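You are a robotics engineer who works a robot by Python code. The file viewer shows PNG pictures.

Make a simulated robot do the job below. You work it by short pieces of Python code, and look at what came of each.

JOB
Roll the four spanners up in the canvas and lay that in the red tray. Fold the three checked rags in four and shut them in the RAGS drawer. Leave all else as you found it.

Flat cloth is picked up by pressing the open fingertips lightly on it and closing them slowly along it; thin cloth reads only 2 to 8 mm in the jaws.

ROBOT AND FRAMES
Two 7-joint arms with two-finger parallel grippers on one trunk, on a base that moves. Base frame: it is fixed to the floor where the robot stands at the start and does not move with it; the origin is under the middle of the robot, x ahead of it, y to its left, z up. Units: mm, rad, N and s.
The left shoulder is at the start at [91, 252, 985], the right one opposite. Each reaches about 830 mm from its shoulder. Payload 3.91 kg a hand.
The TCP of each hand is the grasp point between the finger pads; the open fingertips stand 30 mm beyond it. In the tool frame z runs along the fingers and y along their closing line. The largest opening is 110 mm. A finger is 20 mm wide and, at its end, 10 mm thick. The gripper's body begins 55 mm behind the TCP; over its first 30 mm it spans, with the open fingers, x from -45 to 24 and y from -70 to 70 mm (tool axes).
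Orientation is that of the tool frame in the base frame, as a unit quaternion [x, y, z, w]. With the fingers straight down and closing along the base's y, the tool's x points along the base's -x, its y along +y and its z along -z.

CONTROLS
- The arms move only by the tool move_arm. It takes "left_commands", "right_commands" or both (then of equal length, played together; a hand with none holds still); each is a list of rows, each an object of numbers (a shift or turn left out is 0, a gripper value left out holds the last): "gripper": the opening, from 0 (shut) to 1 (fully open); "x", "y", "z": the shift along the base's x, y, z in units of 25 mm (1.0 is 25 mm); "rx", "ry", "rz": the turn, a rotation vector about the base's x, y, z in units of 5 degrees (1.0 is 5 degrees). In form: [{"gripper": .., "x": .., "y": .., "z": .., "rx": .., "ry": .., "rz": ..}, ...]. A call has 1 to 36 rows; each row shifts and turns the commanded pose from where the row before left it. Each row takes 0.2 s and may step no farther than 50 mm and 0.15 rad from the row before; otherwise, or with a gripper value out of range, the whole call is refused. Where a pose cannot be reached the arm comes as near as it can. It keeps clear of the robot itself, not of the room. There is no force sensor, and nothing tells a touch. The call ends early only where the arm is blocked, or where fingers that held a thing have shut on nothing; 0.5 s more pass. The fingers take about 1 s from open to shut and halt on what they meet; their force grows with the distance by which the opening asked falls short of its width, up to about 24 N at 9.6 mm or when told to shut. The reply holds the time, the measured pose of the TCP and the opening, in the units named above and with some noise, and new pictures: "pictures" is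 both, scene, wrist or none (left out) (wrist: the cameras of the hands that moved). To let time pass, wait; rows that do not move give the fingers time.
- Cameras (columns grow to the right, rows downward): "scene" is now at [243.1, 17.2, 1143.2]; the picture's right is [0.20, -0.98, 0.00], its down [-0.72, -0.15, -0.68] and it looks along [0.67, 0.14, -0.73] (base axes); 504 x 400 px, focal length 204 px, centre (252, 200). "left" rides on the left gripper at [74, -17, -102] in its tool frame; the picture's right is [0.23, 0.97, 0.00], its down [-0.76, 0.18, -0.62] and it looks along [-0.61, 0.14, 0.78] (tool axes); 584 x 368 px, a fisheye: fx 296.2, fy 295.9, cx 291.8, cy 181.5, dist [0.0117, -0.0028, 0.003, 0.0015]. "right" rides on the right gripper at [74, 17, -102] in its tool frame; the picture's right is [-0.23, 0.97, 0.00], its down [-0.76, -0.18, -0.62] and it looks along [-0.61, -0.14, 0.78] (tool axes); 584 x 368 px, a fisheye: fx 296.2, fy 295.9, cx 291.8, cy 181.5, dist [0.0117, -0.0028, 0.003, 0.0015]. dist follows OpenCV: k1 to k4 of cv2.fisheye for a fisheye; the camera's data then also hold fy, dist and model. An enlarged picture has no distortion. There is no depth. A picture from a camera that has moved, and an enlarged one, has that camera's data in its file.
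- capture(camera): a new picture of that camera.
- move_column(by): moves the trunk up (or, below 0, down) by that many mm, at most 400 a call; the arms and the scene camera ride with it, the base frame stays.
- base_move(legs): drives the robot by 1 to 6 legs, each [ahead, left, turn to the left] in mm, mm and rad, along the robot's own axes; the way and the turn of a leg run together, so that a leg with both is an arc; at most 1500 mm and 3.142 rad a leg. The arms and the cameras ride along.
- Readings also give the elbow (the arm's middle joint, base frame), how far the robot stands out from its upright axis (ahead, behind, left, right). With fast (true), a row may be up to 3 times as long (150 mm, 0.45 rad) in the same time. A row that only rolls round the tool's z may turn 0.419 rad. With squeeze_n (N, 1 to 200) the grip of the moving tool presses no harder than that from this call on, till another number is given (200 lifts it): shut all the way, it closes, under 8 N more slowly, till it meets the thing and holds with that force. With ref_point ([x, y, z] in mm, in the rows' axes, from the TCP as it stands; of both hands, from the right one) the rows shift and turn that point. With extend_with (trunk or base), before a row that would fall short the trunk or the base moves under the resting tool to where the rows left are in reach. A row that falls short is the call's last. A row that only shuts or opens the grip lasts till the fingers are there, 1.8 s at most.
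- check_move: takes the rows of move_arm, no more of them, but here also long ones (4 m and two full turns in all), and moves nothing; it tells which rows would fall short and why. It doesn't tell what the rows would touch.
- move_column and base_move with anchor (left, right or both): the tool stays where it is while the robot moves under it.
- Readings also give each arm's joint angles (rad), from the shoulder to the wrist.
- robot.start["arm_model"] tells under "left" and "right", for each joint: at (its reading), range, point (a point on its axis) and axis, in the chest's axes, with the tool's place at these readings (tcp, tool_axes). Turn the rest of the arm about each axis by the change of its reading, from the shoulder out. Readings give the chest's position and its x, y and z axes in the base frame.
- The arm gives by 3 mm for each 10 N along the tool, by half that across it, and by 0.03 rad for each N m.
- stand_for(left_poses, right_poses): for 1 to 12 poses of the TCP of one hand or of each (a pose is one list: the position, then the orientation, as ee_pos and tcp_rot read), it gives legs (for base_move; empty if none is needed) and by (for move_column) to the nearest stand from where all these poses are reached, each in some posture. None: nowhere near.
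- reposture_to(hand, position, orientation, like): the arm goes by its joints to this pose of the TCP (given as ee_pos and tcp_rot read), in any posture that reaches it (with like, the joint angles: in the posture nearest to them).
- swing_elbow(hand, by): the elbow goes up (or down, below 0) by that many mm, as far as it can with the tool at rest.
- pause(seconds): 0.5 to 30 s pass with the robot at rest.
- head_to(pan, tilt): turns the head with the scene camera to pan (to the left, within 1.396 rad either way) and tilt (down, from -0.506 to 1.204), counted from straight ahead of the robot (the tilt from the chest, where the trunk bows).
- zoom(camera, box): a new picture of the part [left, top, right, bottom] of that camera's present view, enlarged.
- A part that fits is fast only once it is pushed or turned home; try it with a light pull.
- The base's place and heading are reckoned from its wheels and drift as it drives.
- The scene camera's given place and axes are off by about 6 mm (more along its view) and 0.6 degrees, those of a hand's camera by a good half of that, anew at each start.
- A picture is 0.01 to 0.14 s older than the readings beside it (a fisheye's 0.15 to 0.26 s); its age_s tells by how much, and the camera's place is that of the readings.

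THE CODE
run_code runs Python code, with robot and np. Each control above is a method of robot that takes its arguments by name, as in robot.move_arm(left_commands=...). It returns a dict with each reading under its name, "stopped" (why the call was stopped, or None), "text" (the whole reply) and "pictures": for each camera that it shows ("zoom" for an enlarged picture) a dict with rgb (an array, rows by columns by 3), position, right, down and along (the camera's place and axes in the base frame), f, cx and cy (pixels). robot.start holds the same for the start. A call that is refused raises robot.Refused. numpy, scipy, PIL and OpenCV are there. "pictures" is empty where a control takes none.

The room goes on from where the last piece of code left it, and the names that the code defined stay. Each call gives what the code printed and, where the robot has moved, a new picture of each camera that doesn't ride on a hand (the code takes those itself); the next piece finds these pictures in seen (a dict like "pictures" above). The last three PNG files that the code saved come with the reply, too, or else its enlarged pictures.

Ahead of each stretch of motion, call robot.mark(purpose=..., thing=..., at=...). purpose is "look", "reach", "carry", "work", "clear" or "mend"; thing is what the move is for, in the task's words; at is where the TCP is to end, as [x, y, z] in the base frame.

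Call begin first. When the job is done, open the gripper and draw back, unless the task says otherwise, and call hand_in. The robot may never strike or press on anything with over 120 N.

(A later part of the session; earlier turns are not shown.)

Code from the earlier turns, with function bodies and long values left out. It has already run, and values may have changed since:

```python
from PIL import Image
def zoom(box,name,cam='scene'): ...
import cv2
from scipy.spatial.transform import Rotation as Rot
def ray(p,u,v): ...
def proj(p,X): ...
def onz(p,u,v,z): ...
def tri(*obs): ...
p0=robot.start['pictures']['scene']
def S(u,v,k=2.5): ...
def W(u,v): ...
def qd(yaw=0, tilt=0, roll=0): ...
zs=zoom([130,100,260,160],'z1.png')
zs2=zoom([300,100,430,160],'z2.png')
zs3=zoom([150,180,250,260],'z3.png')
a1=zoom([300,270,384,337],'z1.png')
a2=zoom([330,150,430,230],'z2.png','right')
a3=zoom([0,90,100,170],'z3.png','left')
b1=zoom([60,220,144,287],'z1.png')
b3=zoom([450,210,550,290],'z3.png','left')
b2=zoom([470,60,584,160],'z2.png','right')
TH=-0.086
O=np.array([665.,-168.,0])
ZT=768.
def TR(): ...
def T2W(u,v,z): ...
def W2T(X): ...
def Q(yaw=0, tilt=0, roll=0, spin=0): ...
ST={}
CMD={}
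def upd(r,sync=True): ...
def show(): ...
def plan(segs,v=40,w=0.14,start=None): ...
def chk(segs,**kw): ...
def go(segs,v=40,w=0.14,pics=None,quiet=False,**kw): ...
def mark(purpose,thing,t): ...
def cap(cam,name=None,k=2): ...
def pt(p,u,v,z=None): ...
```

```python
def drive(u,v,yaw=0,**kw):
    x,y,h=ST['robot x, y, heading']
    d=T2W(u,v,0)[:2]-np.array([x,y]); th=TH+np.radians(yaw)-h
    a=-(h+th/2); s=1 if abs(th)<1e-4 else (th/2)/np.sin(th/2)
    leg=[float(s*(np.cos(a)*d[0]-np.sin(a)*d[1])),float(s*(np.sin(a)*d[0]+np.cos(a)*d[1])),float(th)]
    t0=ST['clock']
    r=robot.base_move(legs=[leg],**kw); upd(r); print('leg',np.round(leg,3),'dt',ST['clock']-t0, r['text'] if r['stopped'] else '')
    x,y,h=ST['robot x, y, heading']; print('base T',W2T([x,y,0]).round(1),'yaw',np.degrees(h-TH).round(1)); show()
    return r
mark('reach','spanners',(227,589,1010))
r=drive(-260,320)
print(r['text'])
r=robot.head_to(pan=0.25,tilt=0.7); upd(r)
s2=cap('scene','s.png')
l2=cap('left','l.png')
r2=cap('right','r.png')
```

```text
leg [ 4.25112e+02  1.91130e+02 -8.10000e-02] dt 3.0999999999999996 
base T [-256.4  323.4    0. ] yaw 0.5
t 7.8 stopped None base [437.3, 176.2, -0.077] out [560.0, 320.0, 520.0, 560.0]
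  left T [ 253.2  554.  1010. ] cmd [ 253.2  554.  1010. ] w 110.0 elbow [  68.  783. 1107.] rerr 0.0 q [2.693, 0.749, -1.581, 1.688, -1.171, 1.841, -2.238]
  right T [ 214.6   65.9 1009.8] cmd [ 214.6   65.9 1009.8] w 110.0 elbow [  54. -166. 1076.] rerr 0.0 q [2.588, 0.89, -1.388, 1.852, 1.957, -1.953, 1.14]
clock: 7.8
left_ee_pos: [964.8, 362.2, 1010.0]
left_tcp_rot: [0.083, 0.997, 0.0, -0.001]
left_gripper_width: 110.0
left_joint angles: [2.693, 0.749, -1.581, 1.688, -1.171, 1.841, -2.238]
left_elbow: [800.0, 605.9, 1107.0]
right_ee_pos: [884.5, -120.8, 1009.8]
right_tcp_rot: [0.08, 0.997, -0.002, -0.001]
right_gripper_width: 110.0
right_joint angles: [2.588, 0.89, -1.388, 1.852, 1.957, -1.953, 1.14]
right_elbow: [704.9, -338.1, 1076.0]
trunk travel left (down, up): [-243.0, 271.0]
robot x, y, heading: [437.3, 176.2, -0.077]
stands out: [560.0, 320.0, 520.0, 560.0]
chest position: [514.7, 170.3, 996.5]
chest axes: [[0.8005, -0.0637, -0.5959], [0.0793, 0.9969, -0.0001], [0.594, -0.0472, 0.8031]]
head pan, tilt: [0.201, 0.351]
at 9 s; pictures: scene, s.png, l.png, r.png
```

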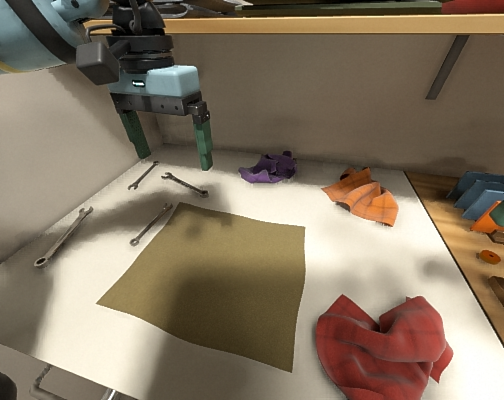

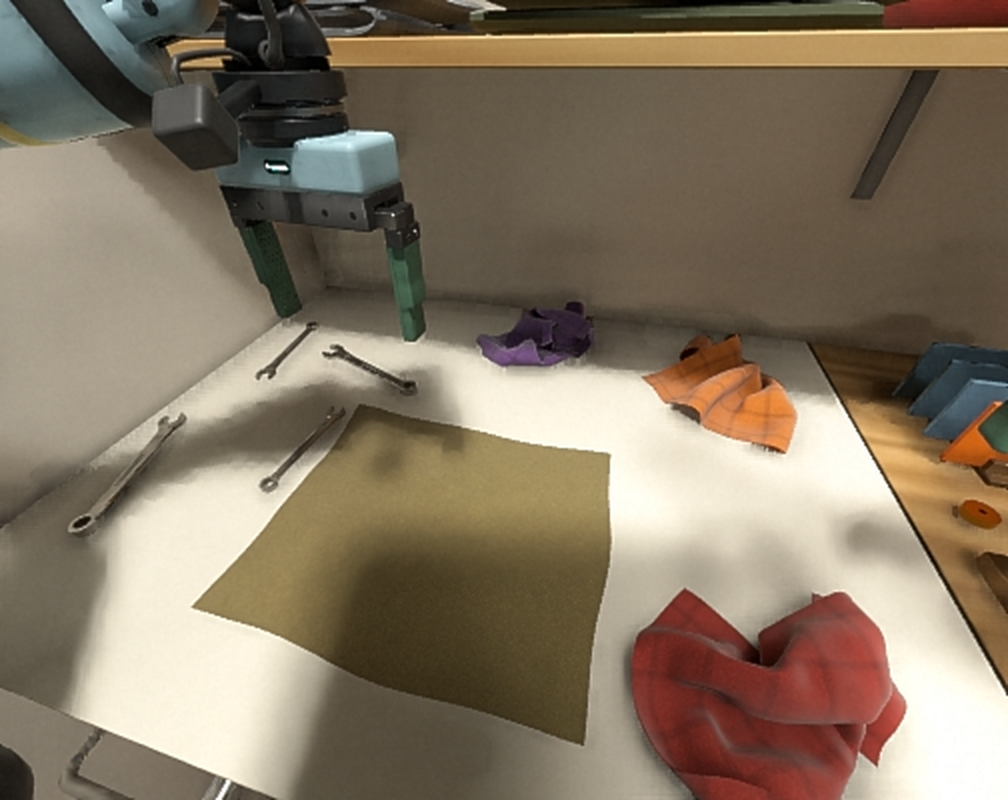

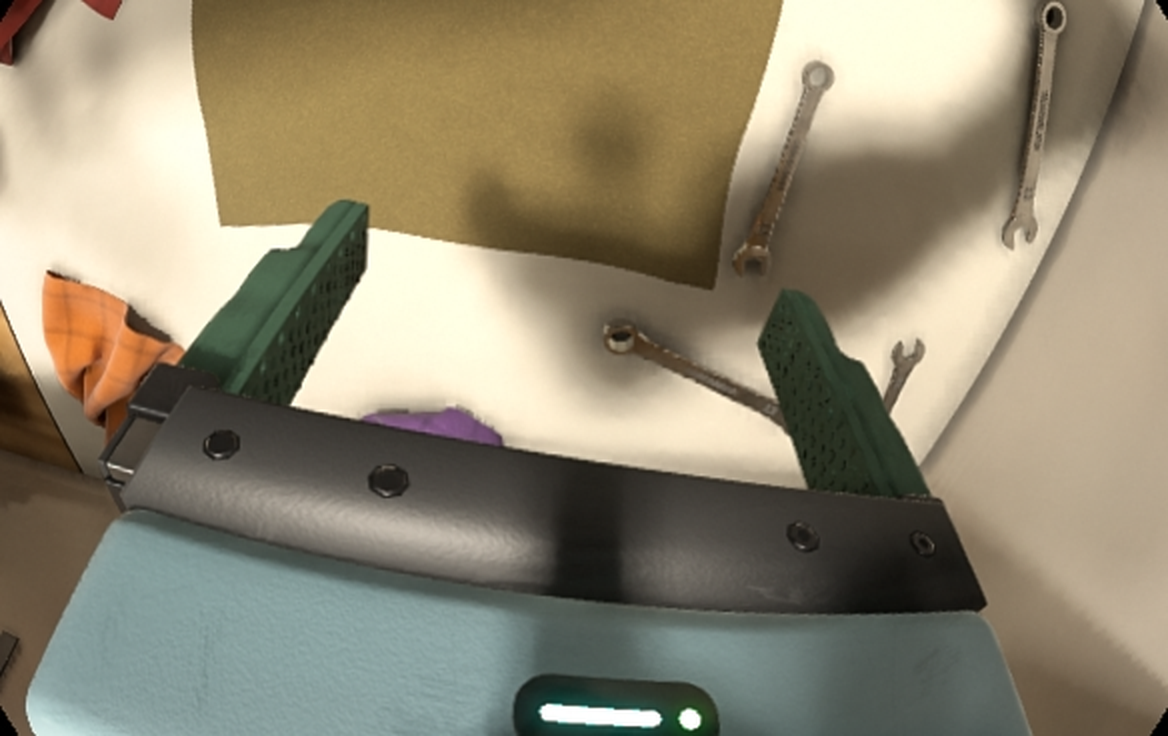

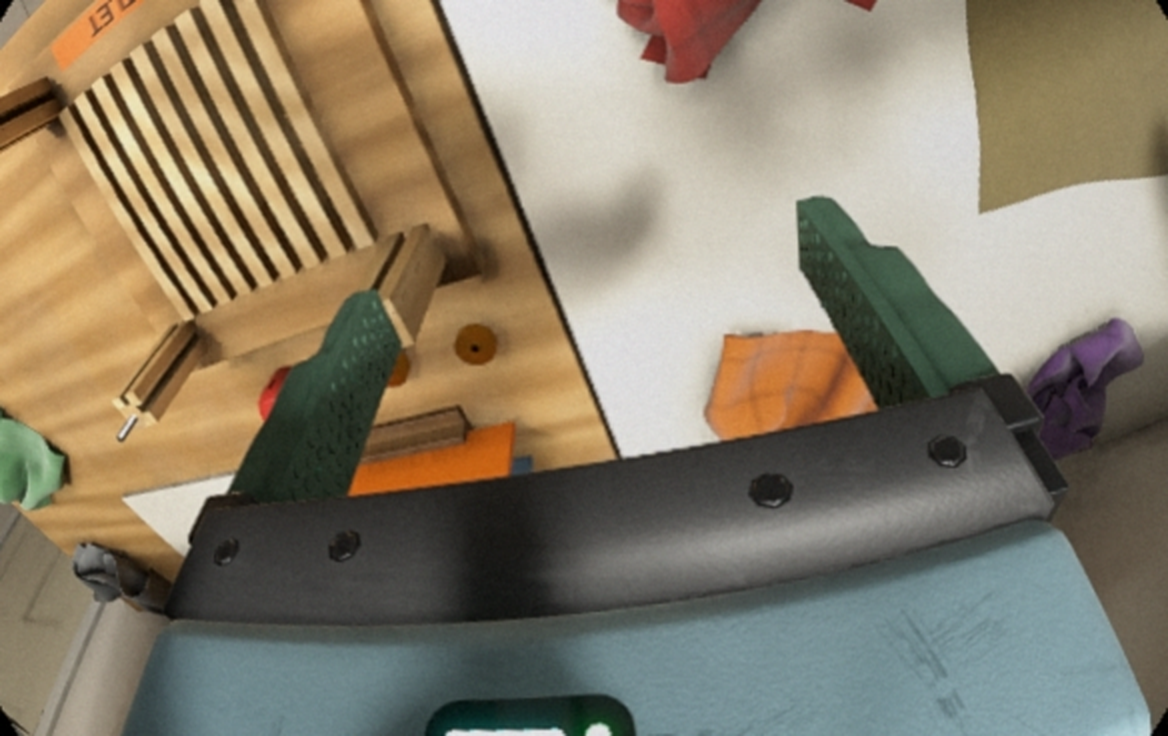

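```python
def triT(*obs):
    X,e=tri(*obs); return W2T(X).round(1),e
print('canvas BR',triT((s2,*W(610,454)),(l2,*W(220,226)),(r2,*W(980,213))), triT((l2,*W(220,226)),(r2,*W(980,213))))
print('canvas BL',triT((s2,*W(359,404)),(l2,*W(713,290))))
print('ring3',triT((s2,*W(268,484)),(l2,*W(818,76))))
print('ring4',triT((s2,*W(82,524)),(l2,*W(1053,18))))
print('ring2',triT((s2,*W(407,386)),(l2,*W(620,337))))
print('orange c',triT((s2,*W(785,452)),(l2,*W(48,271)),(r2,*W(724,335))),triT((l2,*W(48,271)),(r2,*W(724,335))))
def ortho(p,u0,u1,v0,v1,z=None,sc=1.5,name=None,grid=50,img=None):
    z=ZT if z is None else z
    H=int((u1-u0)*sc);Wd=int((v1-v0)*sc)
    uu=u1-(np.arange(H)+.5)/sc; vv=v1-(np.arange(Wd)+.5)/sc
    U,V=np.meshgrid(uu,vv,indexing='ij')
    X=O+TR().apply(np.stack([U.ravel(),V.ravel(),0*U.ravel()],1)); X[:,2]=z
    px=proj(p,X).astype(np.float32)
    front=((X-p['position'])@np.array(p['along']))>0
    px[~front]=-100
    im=cv2.remap(np.ascontiguousarray(p['rgb']),px[:,0].reshape(H,Wd),px[:,1].reshape(H,Wd),cv2.INTER_CUBIC)
    if grid:
        ov=im.copy()
        for u in range(int(np.ceil(u0/grid))*grid,int(u1)+1,grid):
            y=int((u1-u)*sc); cv2.line(ov,(0,y),(Wd,y),(0,120,255),1)
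        for v in range(int(np.ceil(v0/grid))*grid,int(v1)+1,grid):
            x=int((v1-v)*sc); cv2.line(ov,(x,0),(x,H),(0,120,255),1)
        im=cv2.addWeighted(im,0.7,ov,0.3,0)
        for u in range(int(np.ceil(u0/grid))*grid,int(u1)+1,grid):
            cv2.putText(im,str(u),(2,int((u1-u)*sc)-2),0,0.42,(0,0,255),1,cv2.LINE_AA)
        for v in range(int(np.ceil(v0/grid))*grid,int(v1)+1,grid):
            cv2.putText(im,str(v),(int((v1-v)*sc)+2,12),0,0.42,(0,0,255),1,cv2.LINE_AA)
    if name: Image.fromarray(im).save(name)
    return im
ortho(s2,-50,750,-50,980,sc=1.1,name='o1.png');ortho(l2,-50,750,-50,980,sc=1.1,name='o2.png');ortho(r2,-50,750,-50,980,sc=1.1,name='o3.png');
```

```text
canvas BR (array([356.6, 312.4, 777.2]), [4.9, 3.5, 5.0]) (array([356.3, 314.8, 774.7]), [3.3, 3.3])
canvas BL (array([366.2, 657.4, 778.5]), [0.5, 0.5])
ring3 (array([212.2, 682.2, 781.3]), [0.6, 0.6])
ring4 (array([119.3, 834.2, 779.9]), [1.6, 1.6])
ring2 (array([405. , 600.3, 792. ]), [1.2, 1.2])
orange c (array([407.6, 108.5, 779.5]), [8.2, 4.7, 6.0]) (array([408.2, 110.5, 774. ]), [2.9, 2.9])
at 9 s; pictures: o1.png, o2.png, o3.png
```

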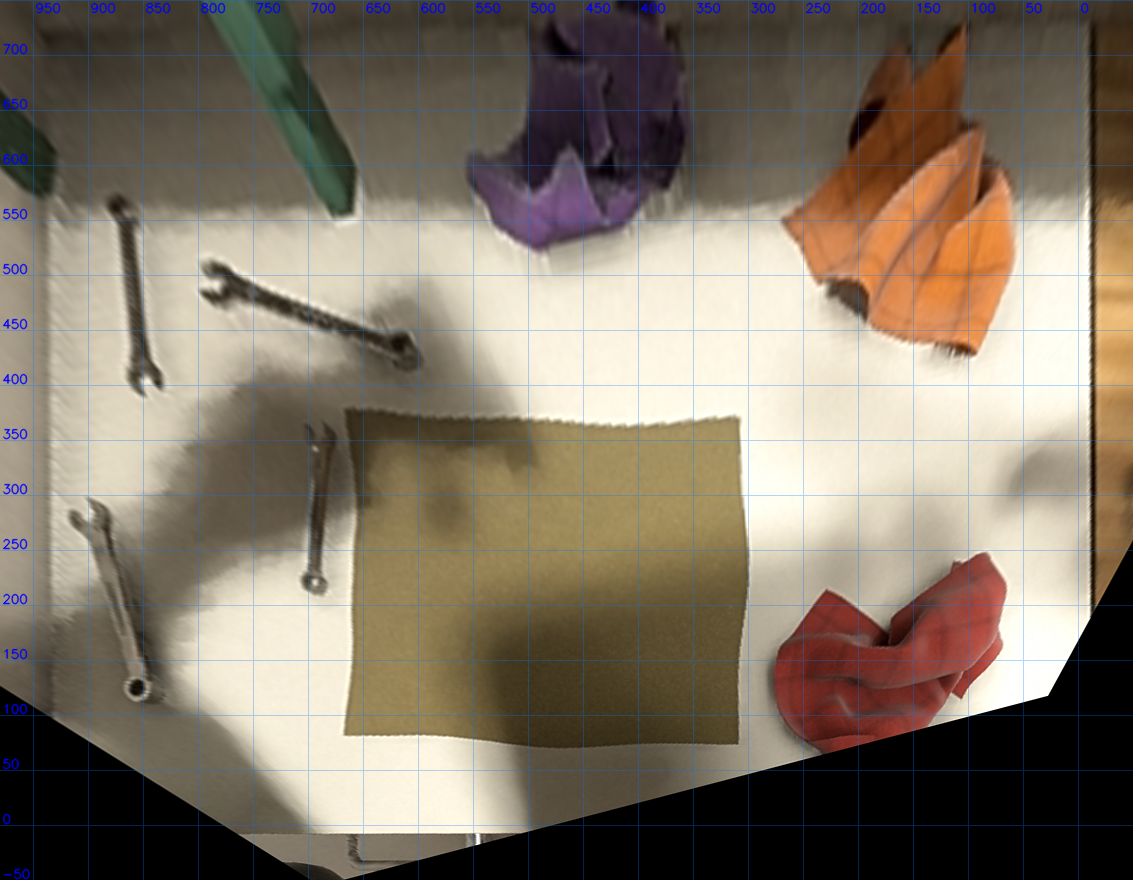

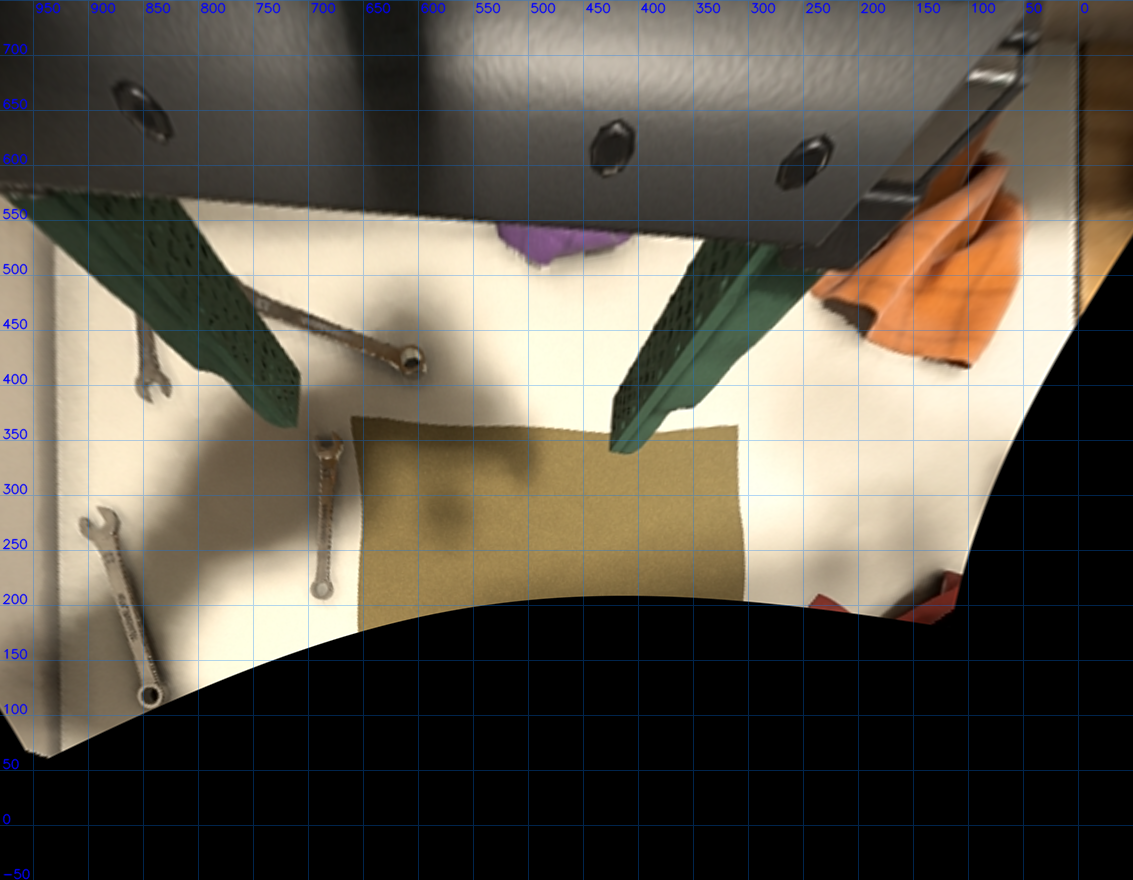

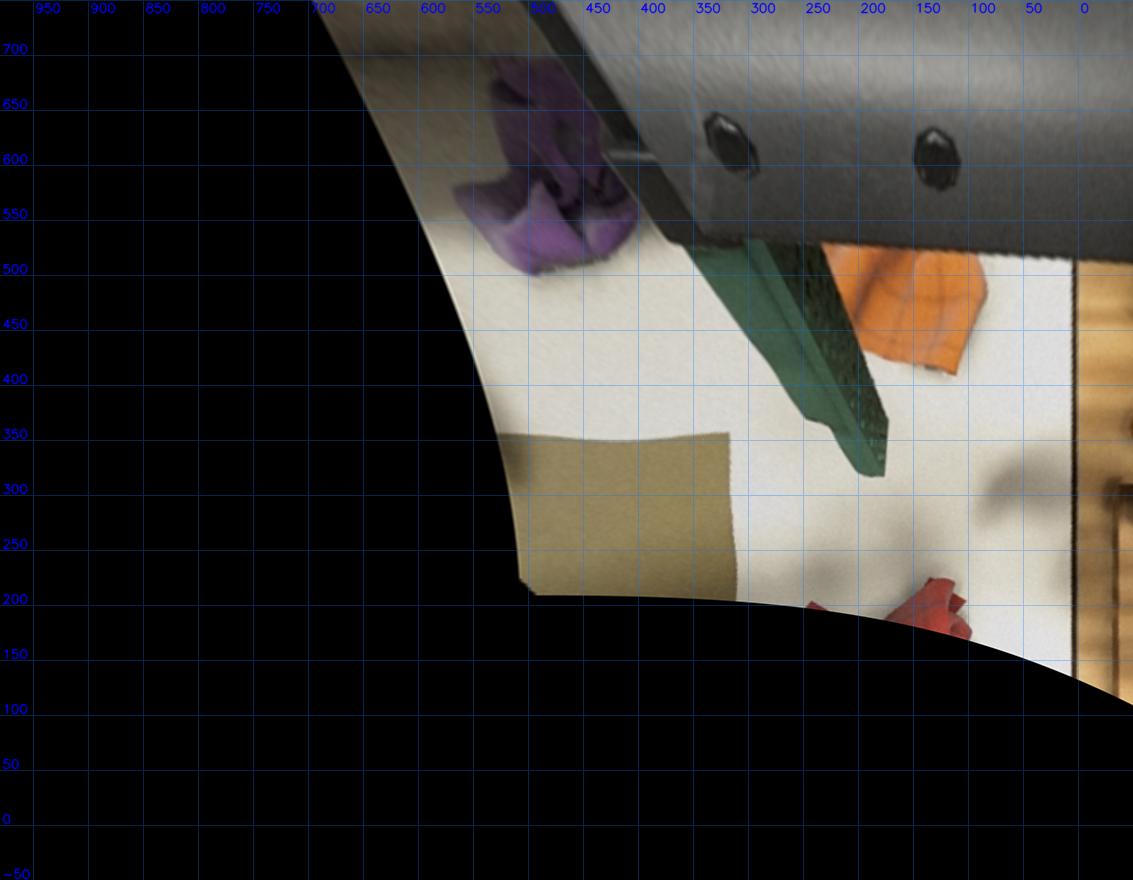

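```python
ZT=775.
def onu(p,a,b,u):
    o,d=ray(p,a,b); o=W2T(o); d=TR().inv().apply(d); return (o+d*(u-o[0])/d[0]).round()
for u in (370,390,410,430):
    print(u,'shelf top edge old',onu(zs2,250,209,u),'under',onu(zs2,250,229,u),'new',onu(s2,*W(700,31),u),onu(s2,*W(700,66),u))
    print('   tray topL',onu(zs2,101,166,u),'topR',onu(zs2,376,164,u),'botL',onu(zs2,96,207,u),'botR',onu(zs2,365,208,u),'new botL',onu(s2,*W(885,28),u))
for u in (500,550,600,650,700): print(u,onu(zs2,83,171,u))
z=zoom([400,0,504,60],'z1.png')
z=zoom([20,140,220,290],'z2.png')
print(robot.check_move(left_commands=[dict(x=-2,y=10,z=-8)])['text'])
print(robot.check_move(left_commands=[dict(x=-2,y=10,z=-8)]).keys())
```

```text
370 shelf top edge old [ 370.   -4. 1165.] under [ 370.   -7. 1149.] new [ 370.  315. 1166.] [ 370.  310. 1149.]
   tray topL [ 370.  121. 1200.] topR [ 370.  -91. 1201.] botL [ 370.  121. 1166.] botR [ 370.  -90. 1167.] new botL [ 370.  212. 1167.]
390 shelf top edge old [ 390.   -8. 1165.] under [ 390.  -11. 1148.] new [ 390.  314. 1167.] [ 390.  308. 1149.]
   tray topL [ 390.  120. 1200.] topR [ 390.  -97. 1201.] botL [ 390.  120. 1165.] botR [ 390.  -96. 1166.] new botL [ 390.  204. 1167.]
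410 shelf top edge old [ 410.  -12. 1164.] under [ 410.  -15. 1147.] new [ 410.  312. 1168.] [ 410.  306. 1148.]
   tray topL [ 410.  119. 1201.] topR [ 410. -103. 1201.] botL [ 410.  120. 1165.] botR [ 410. -102. 1166.] new botL [ 410.  197. 1168.]
430 shelf top edge old [ 430.  -16. 1163.] under [ 430.  -19. 1146.] new [ 430.  310. 1168.] [ 430.  304. 1148.]
   tray topL [ 430.  119. 1201.] topR [ 430. -109. 1202.] botL [ 430.  119. 1164.] botR [ 430. -108. 1165.] new botL [ 430.  190. 1169.]
500 [ 500.  133. 1198.]
550 [ 550.  132. 1198.]
600 [ 600.  131. 1199.]
650 [ 650.  130. 1199.]
700 [ 700.  129. 1200.]
every row is in reach
dict_keys(['stopped', 'text', 'every row is in reach', 'pictures'])
at 9 s; pictures: scene, z1.png, z2.png
```

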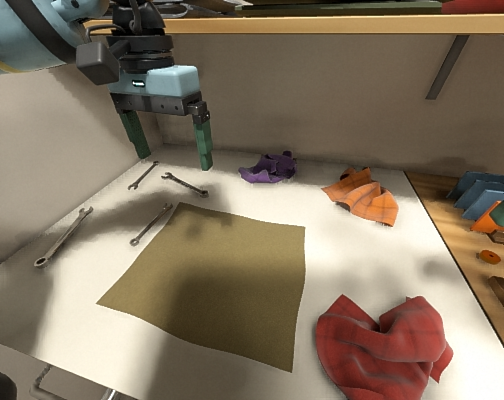

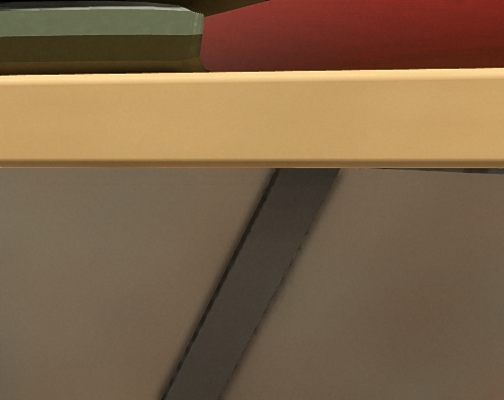

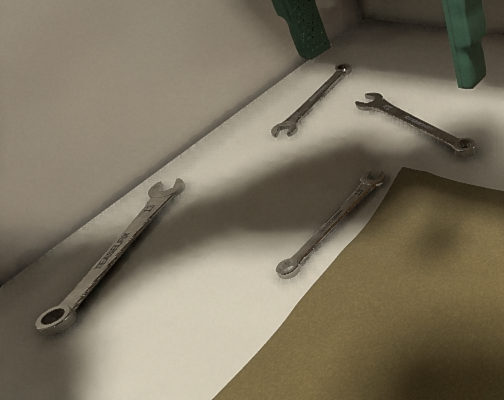

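```python
AM=robot.start['arm_model']
def chest():
    return np.array(ST['chest position'],float),np.array(ST['chest axes'],float).T
def fk(h,q,ch=None):
    m=AM[h]; Rm=np.eye(3); t=np.zeros(3); pts=[]
    for i in range(7):
        a=np.array(m['axis'][i]);a=a/np.linalg.norm(a); p=np.array(m['point'][i])
        pts.append(Rm@p+t)
        Ri=Rot.from_rotvec(a*(q[i]-m['at'][i])).as_matrix()
        t=Rm@(p-Ri@p)+t; Rm=Rm@Ri
    tcp=Rm@np.array(m['tcp'])+t; Rt=Rm@np.array(m['tool_axes']).T
    c,C=ch or chest()
    return C@tcp+c,Rot.from_matrix(C@Rt),np.array(pts)@C.T+c
for h in('left','right'):
    p,R,pts=fk(h,ST[h+'_joint angles']); print(h,p.round(1),ST[h+'_ee_pos'],np.degrees((R*Rot.from_quat(ST[h+'_tcp_rot']).inv()).magnitude()).round(2)); print(W2T(pts).round())
    print('lens',np.linalg.norm(pts[3]-pts[1]).round(),np.linalg.norm(pts[5]-pts[3]).round(),np.linalg.norm(p-pts[5]).round())
zh=zoom([60,10,240,180],'z1.png')
im=zh['rgb'].copy()
P=np.array(ST['left_ee_pos']);R=Rot.from_quat(ST['left_tcp_rot'])
def drawbox(im,p,P,R,x0,x1,y0,y1,z0,z1,col):
    c=np.array([[x,y,z] for x in(x0,x1) for y in(y0,y1) for z in(z0,z1)],float)
    px=proj(p,P+R.apply(c))
    for i in range(8):
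        for j in range(i):
            if bin(i^j).count('1')==1: cv2.line(im,tuple(px[i].round().astype(int)),tuple(px[j].round().astype(int)),col,1,cv2.LINE_AA)
im=cv2.resize(im,None,fx=2,fy=2,interpolation=cv2.INTER_CUBIC)
def scaled(p,k): 
    q=dict(p); q['f']=p['f']*k; q['cx']=(p['cx']+.5)*k-.5; q['cy']=(p['cy']+.5)*k-.5
    if 'fy' in p: q['fy']=p['fy']*k
    return q
z2=scaled(zh,2)
drawbox(im,z2,P,R,-45,24,-55,55,-85,-55,(255,0,0))
drawbox(im,z2,P,R,-10,10,55,65,-20,30,(255,255,0));drawbox(im,z2,P,R,-10,10,-65,-55,-20,30,(255,255,0))
Image.fromarray(im).save('z1.png')
```

```text
left [ 964.7  361.9 1010. ] [965.0, 362.3, 1010.1] 0.11
[[-164.  506.  985.]
 [-164.  576.  985.]
 [-100.  645. 1019.]
 [  68.  782. 1107.]
 [ 142.  721. 1145.]
 [ 253.  554. 1200.]
 [ 253.  554. 1145.]]
lens 334.0 309.0 190.0
right [ 884.4 -120.8 1009.5] [884.8, -120.9, 1009.9] 0.15
[[-161.  142.  985.]
 [-161.   72.  985.]
 [-102.   -5. 1008.]
 [  55. -166. 1076.]
 [ 121. -103. 1122.]
 [ 215.   66. 1200.]
 [ 215.   66. 1144.]]
lens 334.0 309.0 190.0
at 9 s; pictures: z1.png
```

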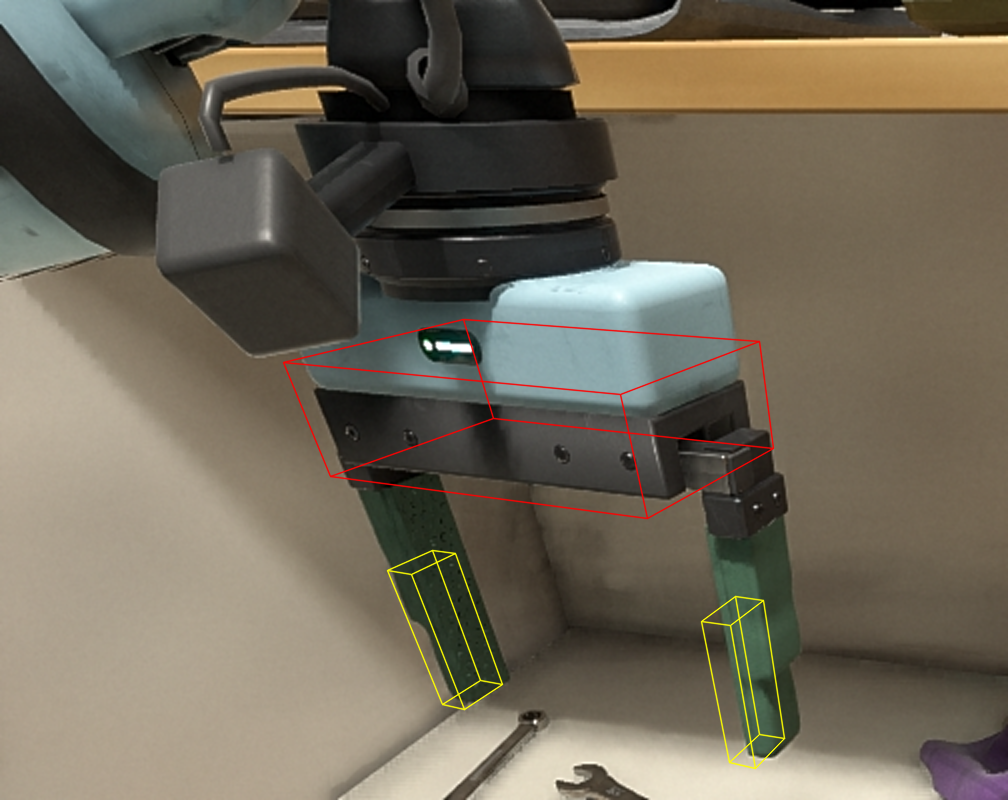

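```python
def fingers(p,h,name,k=1,w=None,P=None,R=None):
    im=np.ascontiguousarray(p['rgb']).copy()
    if k!=1: im=cv2.resize(im,None,fx=k,fy=k,interpolation=cv2.INTER_CUBIC); p=scaled(p,k)
    P=np.array(ST[h+'_ee_pos']) if P is None else P;R=Rot.from_quat(ST[h+'_tcp_rot']) if R is None else R
    w=ST[h+'_gripper_width']/2 if w is None else w
    drawbox(im,p,P,R,-10,10,w,w+10,0,30,(255,255,0));drawbox(im,p,P,R,-10,10,-w-10,-w,0,30,(255,255,0))
    if name: Image.fromarray(im).save(name)
    return im
za=zoom([110,70,230,190],'z1.png','left');zb=zoom([340,110,460,230],'z2.png','left')
zc=zoom([130,110,250,230],'z1.png','right');zd=zoom([360,70,480,190],'z2.png','right')
Image.fromarray(np.vstack([np.hstack([fingers(za,'left',None),fingers(zb,'left',None)]),np.hstack([fingers(zc,'right',None),fingers(zd,'right',None)])])).save('z2.png')
import os; os.remove('z1.png')
```

```text
at 9 s; pictures: z2.png
```

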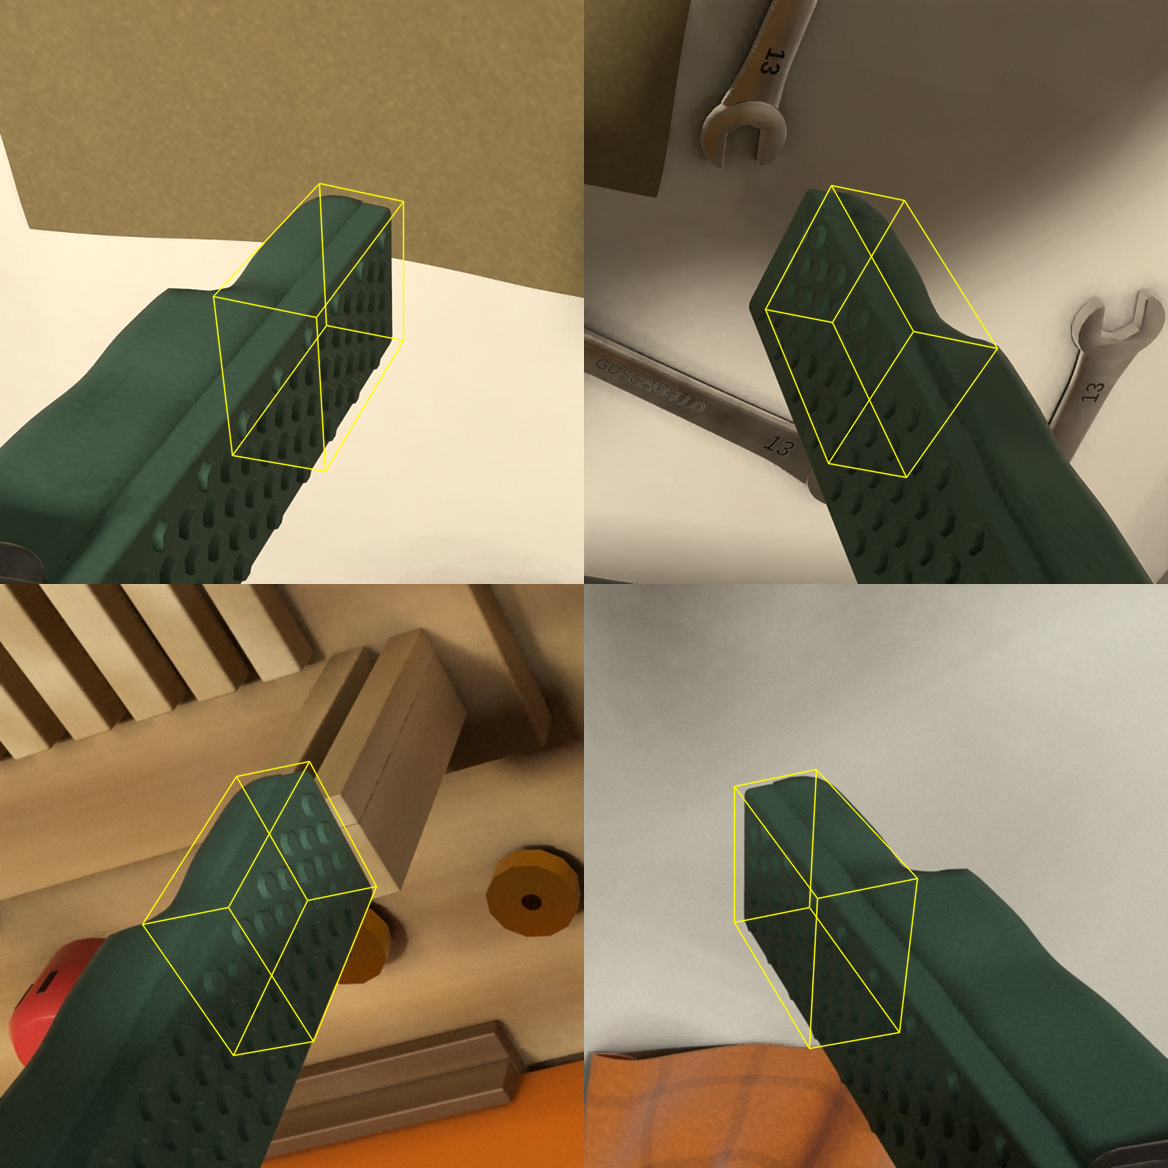

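```python
G=lambda mm: mm/110.
mark('reach','spanner',(280,680,850))
go([dict(L=((235,570,890),Q(),G(60)))])
drive(-215,255)
go([dict(L=((280,680,860),Q(-2),G(34)))])
l3=cap('left','l.png')
zl=zoom([200,0,440,240],'z1.png','left')
ortho(l3,150,450,550,850,z=780,sc=3,name='o1.png',grid=25);
```

```text
t 10.1 stopped None base [437.7, 176.3, -0.077] out [540.0, 320.0, 560.0, 560.0]
  left T [235.2 569.9 889.7] cmd [235. 570. 890.] w 60.2 elbow [  55.  819. 1054.] rerr 0.2 q [2.532, 0.895, -1.679, 1.948, -1.333, 1.632, -2.098]
  right T [ 215.    65.9 1010. ] cmd [ 214.9   65.8 1009.9] w 110.0 elbow [  55. -166. 1075.] rerr 0.0 q [2.59, 0.89, -1.388, 1.85, 1.957, -1.953, 1.14]
leg [ 4.0725e+01 -6.8688e+01 -9.0000e-03] dt 1.5999999999999996 
base T [-213.3  254.7    0. ] yaw -0.3
t 11.7 stopped None base [474.4, 104.1, -0.092] out [540.0, 320.0, 560.0, 560.0]
  left T [278.3 495.3 889.8] cmd [278.3 495.3 889.8] w 60.2 elbow [ 100.  746. 1054.] rerr 0.0 q [2.531, 0.895, -1.679, 1.946, -1.333, 1.632, -2.1]
  right T [ 252.6   -8.6 1009.5] cmd [ 252.6   -8.6 1009.5] w 110.0 elbow [  90. -238. 1075.] rerr 0.0 q [2.59, 0.89, -1.388, 1.85, 1.957, -1.953, 1.14]
t 13.1 stopped None base [474.6, 103.8, -0.092] out [540.0, 320.0, 630.0, 560.0]
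  left T [279.5 680.3 859.4] cmd [280. 680. 860.] w 34.1 elbow [   4.  814. 1014.] rerr 0.3 q [2.478, 1.271, -1.702, 1.813, -1.459, 1.674, -2.627]
  right T [ 252.5   -8.8 1009.8] cmd [ 252.6   -8.6 1009.5] w 110.0 elbow [  90. -239. 1076.] rerr 0.0 q [2.588, 0.89, -1.388, 1.852, 1.957, -1.953, 1.14]
at 13 s; pictures: scene, l.png, z1.png, o1.png
```

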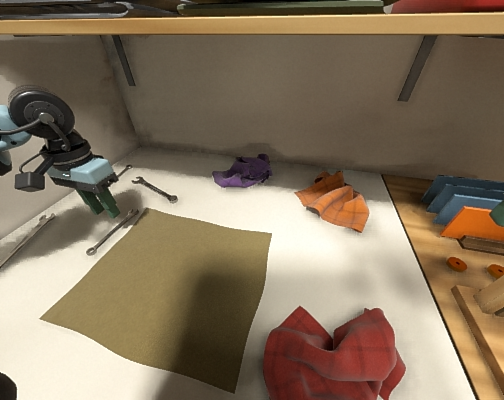

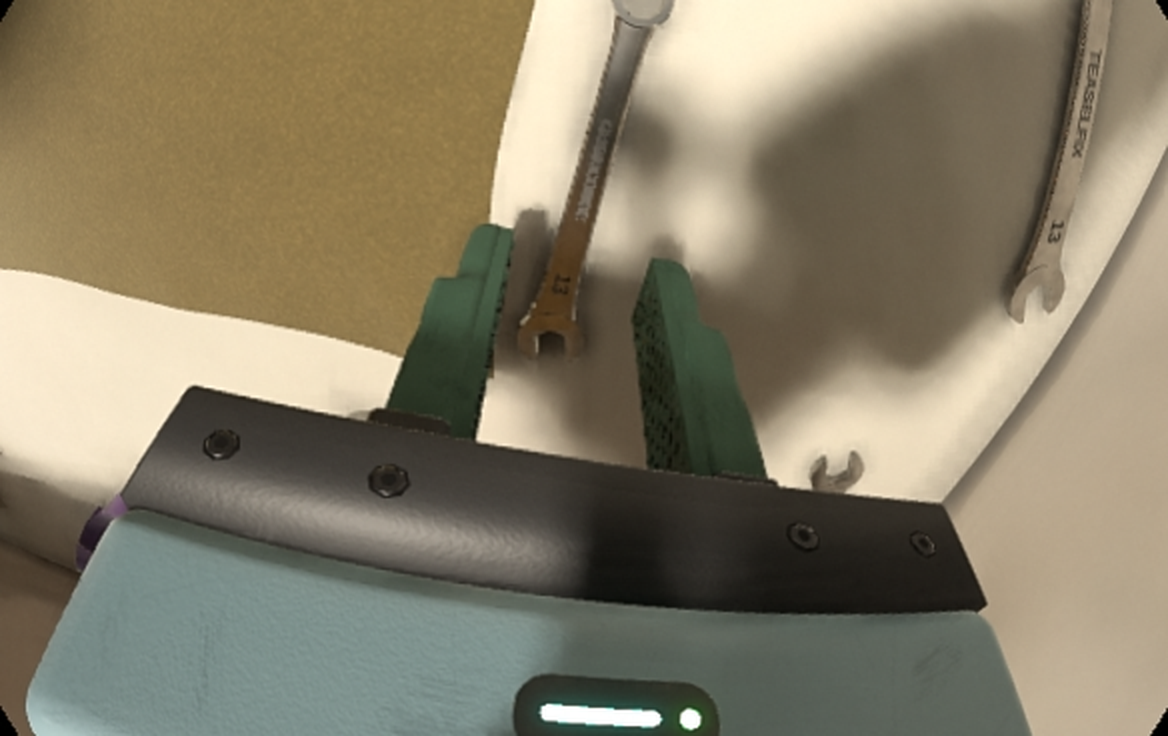

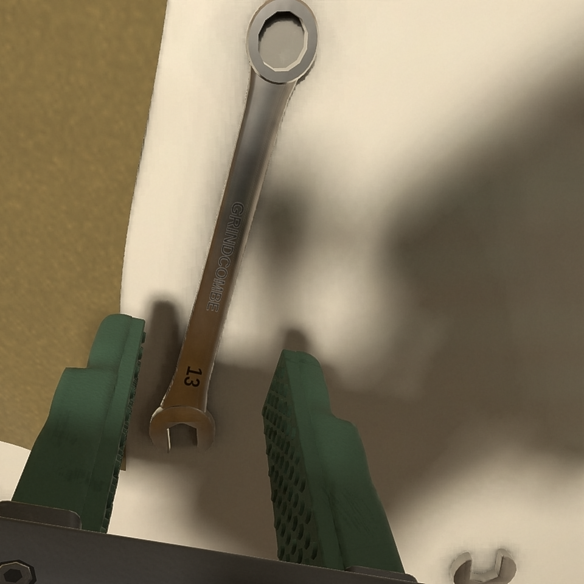

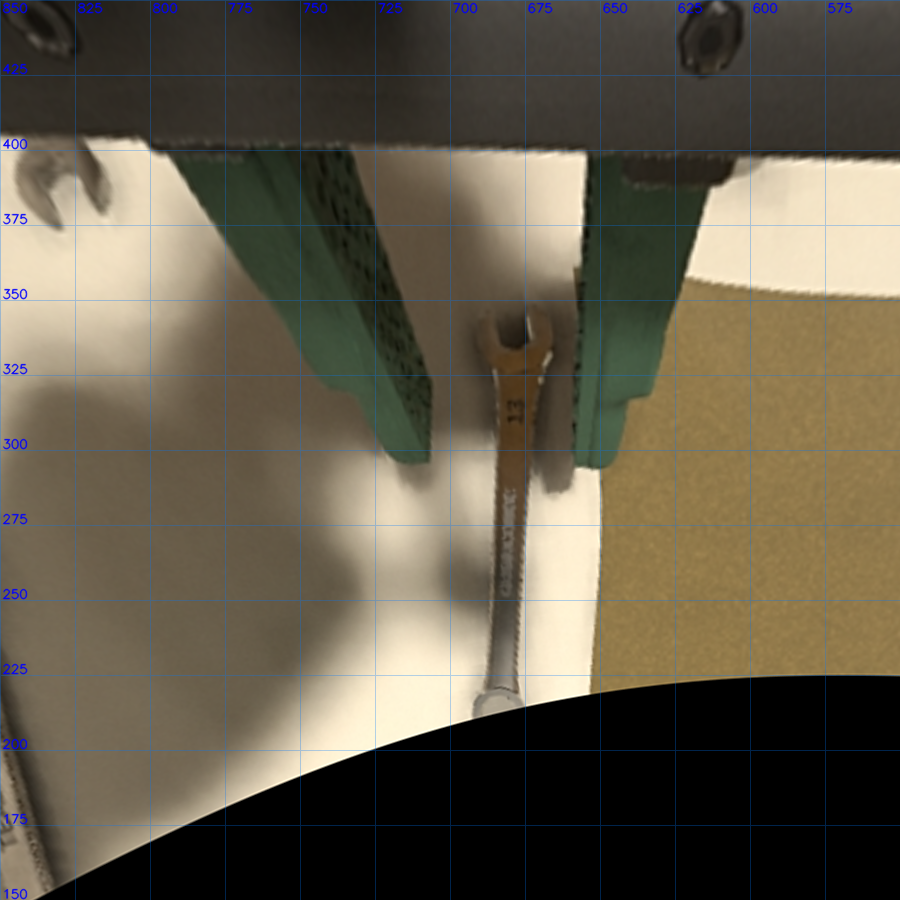

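```python
s3=seen['scene']
print(triT((l2,*W(818,76)),(zl,282,40)), triT((l2,*W(1021,236)),(l3,*W(1037,295))))
mark('reach','spanner',(277,681,806))
go([dict(L=((277,681,813),Q(-2),G(30)))],v=20)
for z in (809,806,803):
    go([dict(L=((277,681,z),None,None))],quiet=True); m=W2T(ST['left_ee_pos']); print(z,m.round(1))
    if m[2]-z>1.2: break
zl=zoom([200,30,400,230],'z1.png','left')
```

```text
(array([212.4, 684.2, 776. ]), [0.6, 0.6]) (array([278.8, 904.3, 757.9]), [0.9, 0.9])
t 14.0 stopped None base [474.6, 103.8, -0.092] out [540.0, 320.0, 630.0, 560.0]
  left T [276.5 681.2 812.3] cmd [277. 681. 813.] w 31.1 elbow [  -0.  817. 1001.] rerr 0.2 q [2.386, 1.292, -1.728, 1.845, -1.518, 1.571, -2.623]
  right T [ 252.4   -8.6 1009.8] cmd [ 252.6   -8.6 1009.5] w 110.0 elbow [  90. -239. 1076.] rerr 0.1 q [2.588, 0.89, -1.388, 1.852, 1.957, -1.953, 1.14]
809 [276.4 681.1 809.7]
806 [276.4 681.  809.6]
at 15 s; pictures: scene, z1.png
```

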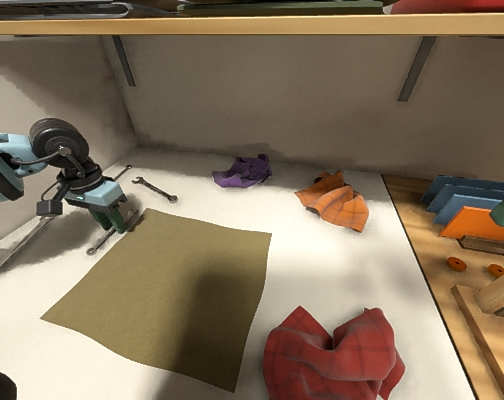

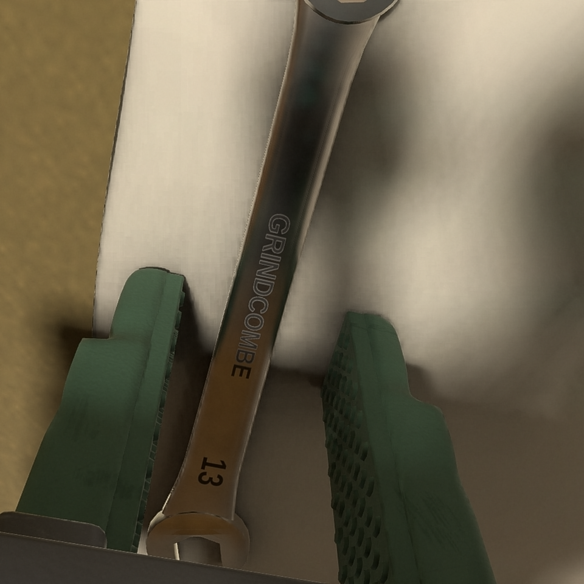

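```python
ZT=778.
go([dict(L=((277,680,810.3),None,None)),dict(L=(None,None,0))])
mark('carry','spanner',(218,558,814))
go([dict(L=((262,650,845),Q(-1.5),0),v=25),dict(L=((218,558,835),Q(0),0))])
l4=cap('left','l.png')
```

```text
t 15.8 stopped None base [474.6, 103.8, -0.092] out [540.0, 320.0, 630.0, 560.0]
  left T [276.6 680.  809.6] cmd [277.  680.  810.3] w 11.0 elbow [  -0.  817. 1000.] rerr 0.3 q [2.377, 1.29, -1.726, 1.85, -1.529, 1.566, -2.615]
  right T [ 252.6   -8.3 1009.8] cmd [ 252.6   -8.6 1009.5] w 110.0 elbow [  90. -239. 1076.] rerr 0.1 q [2.588, 0.89, -1.388, 1.852, 1.957, -1.953, 1.14]
t 17.3 stopped None base [474.6, 103.8, -0.092] out [520.0, 320.0, 620.0, 560.0]
  left T [217.5 557.8 835.1] cmd [218. 558. 835.] w 10.9 elbow [  29.  803. 1019.] rerr 0.2 q [2.463, 1.183, -1.726, 2.201, -1.45, 1.58, -2.126]
  right T [ 252.7   -8.2 1009.8] cmd [ 252.6   -8.6 1009.5] w 110.0 elbow [  90. -239. 1076.] rerr 0.1 q [2.587, 0.89, -1.388, 1.852, 1.955, -1.953, 1.14]
at 17 s; pictures: scene, l.png
```

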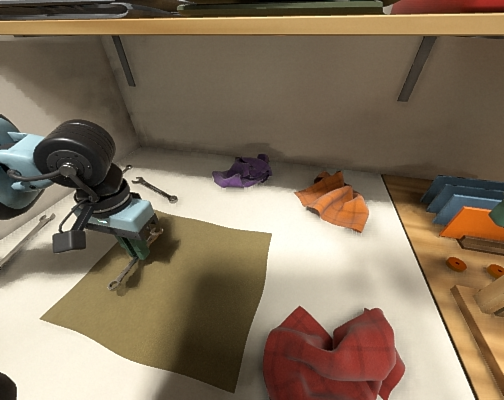

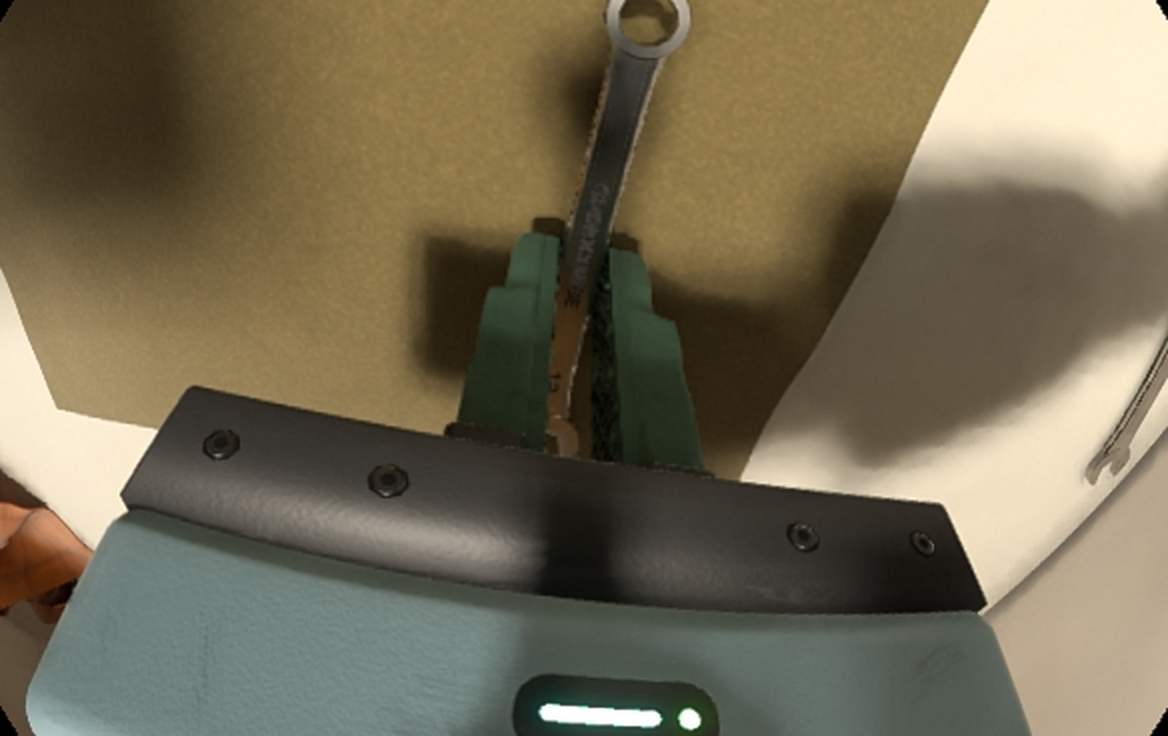

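```python
go([dict(L=((218,558,813.5),None,0),v=12),dict(L=(None,None,G(24)))],quiet=True); print(W2T(ST['left_ee_pos']))
for y in (70,-110):
    chk([dict(L=((218,558,860),None,None)),dict(L=((443,686,850),Q(y/2),None)),dict(L=((443,686,850),Q(y),None)),dict(L=((443,686,810),Q(y),None))])
mark('reach','spanner',(443,686,850))
go([dict(L=((222,560,850),None,G(26)),v=25),dict(L=((443,686,855),Q(70),G(34)))])
l5=cap('left')
ortho(l5,320,570,560,860,z=782,sc=3,name='o1.png',grid=25);
```

```text
[217.50560749 557.6433275  813.2       ]
every row is in reach
left hand would fall short: row 2, 3, 4 (row 2: joint 7 at its end (1 is at the shoulder); short by 124.0 mm and 0.471 rad; another posture of the arm reaches the last pose; with extend_with the robot looks for a place from which the rows are in reach)
t 21.0 stopped None base [474.5, 103.8, -0.092] out [720.0, 320.0, 530.0, 560.0]
  left T [441.9 685.9 855.1] cmd [443. 686. 855.] w 32.9 elbow [ 136.  716. 1029.] rerr 0.2 q [2.4, 0.768, -1.754, 0.963, -1.428, 1.611, -1.73]
  right T [ 252.4   -8.1 1009.9] cmd [ 252.6   -8.6 1009.5] w 110.0 elbow [  90. -239. 1076.] rerr 0.1 q [2.587, 0.89, -1.388, 1.852, 1.955, -1.953, 1.14]
at 21 s; pictures: scene, o1.png
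```

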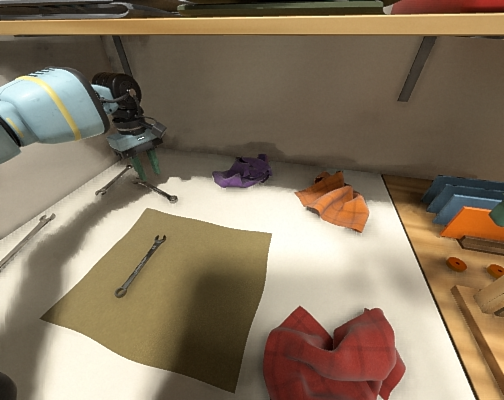

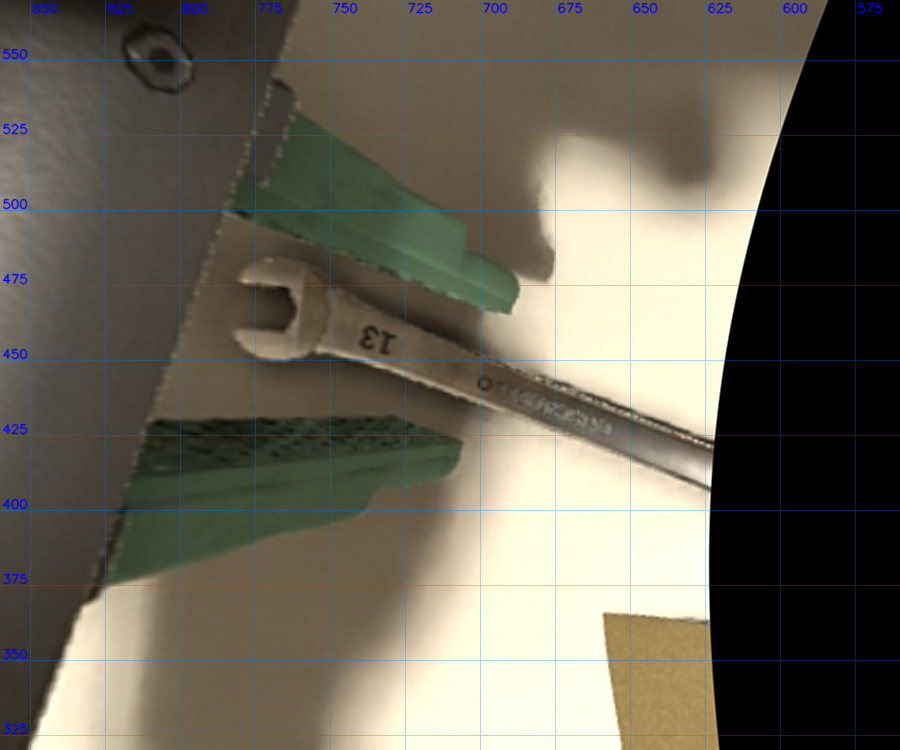

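```python
s4=seen['scene']; print('first',pt(s4,121,293,784),pt(s4,162,239,784))
mark('reach','spanner',(438,686,810))
go([dict(L=((438.5,686,822),None,G(32)),v=20),dict(L=((438.5,686,810.3),None,G(32)),v=8),dict(L=(None,None,0))],quiet=True); print(W2T(ST['left_ee_pos']),ST['left_gripper_width'])
mark('carry','spanner',(218,579,817))
go([dict(L=((425,680,845),Q(66),0),v=20),dict(L=((220,579,840),Q(0),0))])
l6=cap('left','l.png')
```

```text
first [148.  550.4 784. ] [277.  548.8 784. ]
[438.58833789 686.10778298 810.        ] 15.0
t 25.6 stopped None base [474.5, 103.8, -0.092] out [520.0, 320.0, 620.0, 560.0]
  left T [219.5 579.6 839.5] cmd [220. 579. 840.] w 14.9 elbow [  15.  810. 1015.] rerr 0.3 q [2.464, 1.237, -1.712, 2.176, -1.445, 1.602, -2.203]
  right T [ 252.6   -8.3 1009.7] cmd [ 252.6   -8.6 1009.5] w 110.0 elbow [  90. -239. 1076.] rerr 0.1 q [2.588, 0.89, -1.388, 1.852, 1.957, -1.953, 1.14]
at 26 s; pictures: scene, l.png
```

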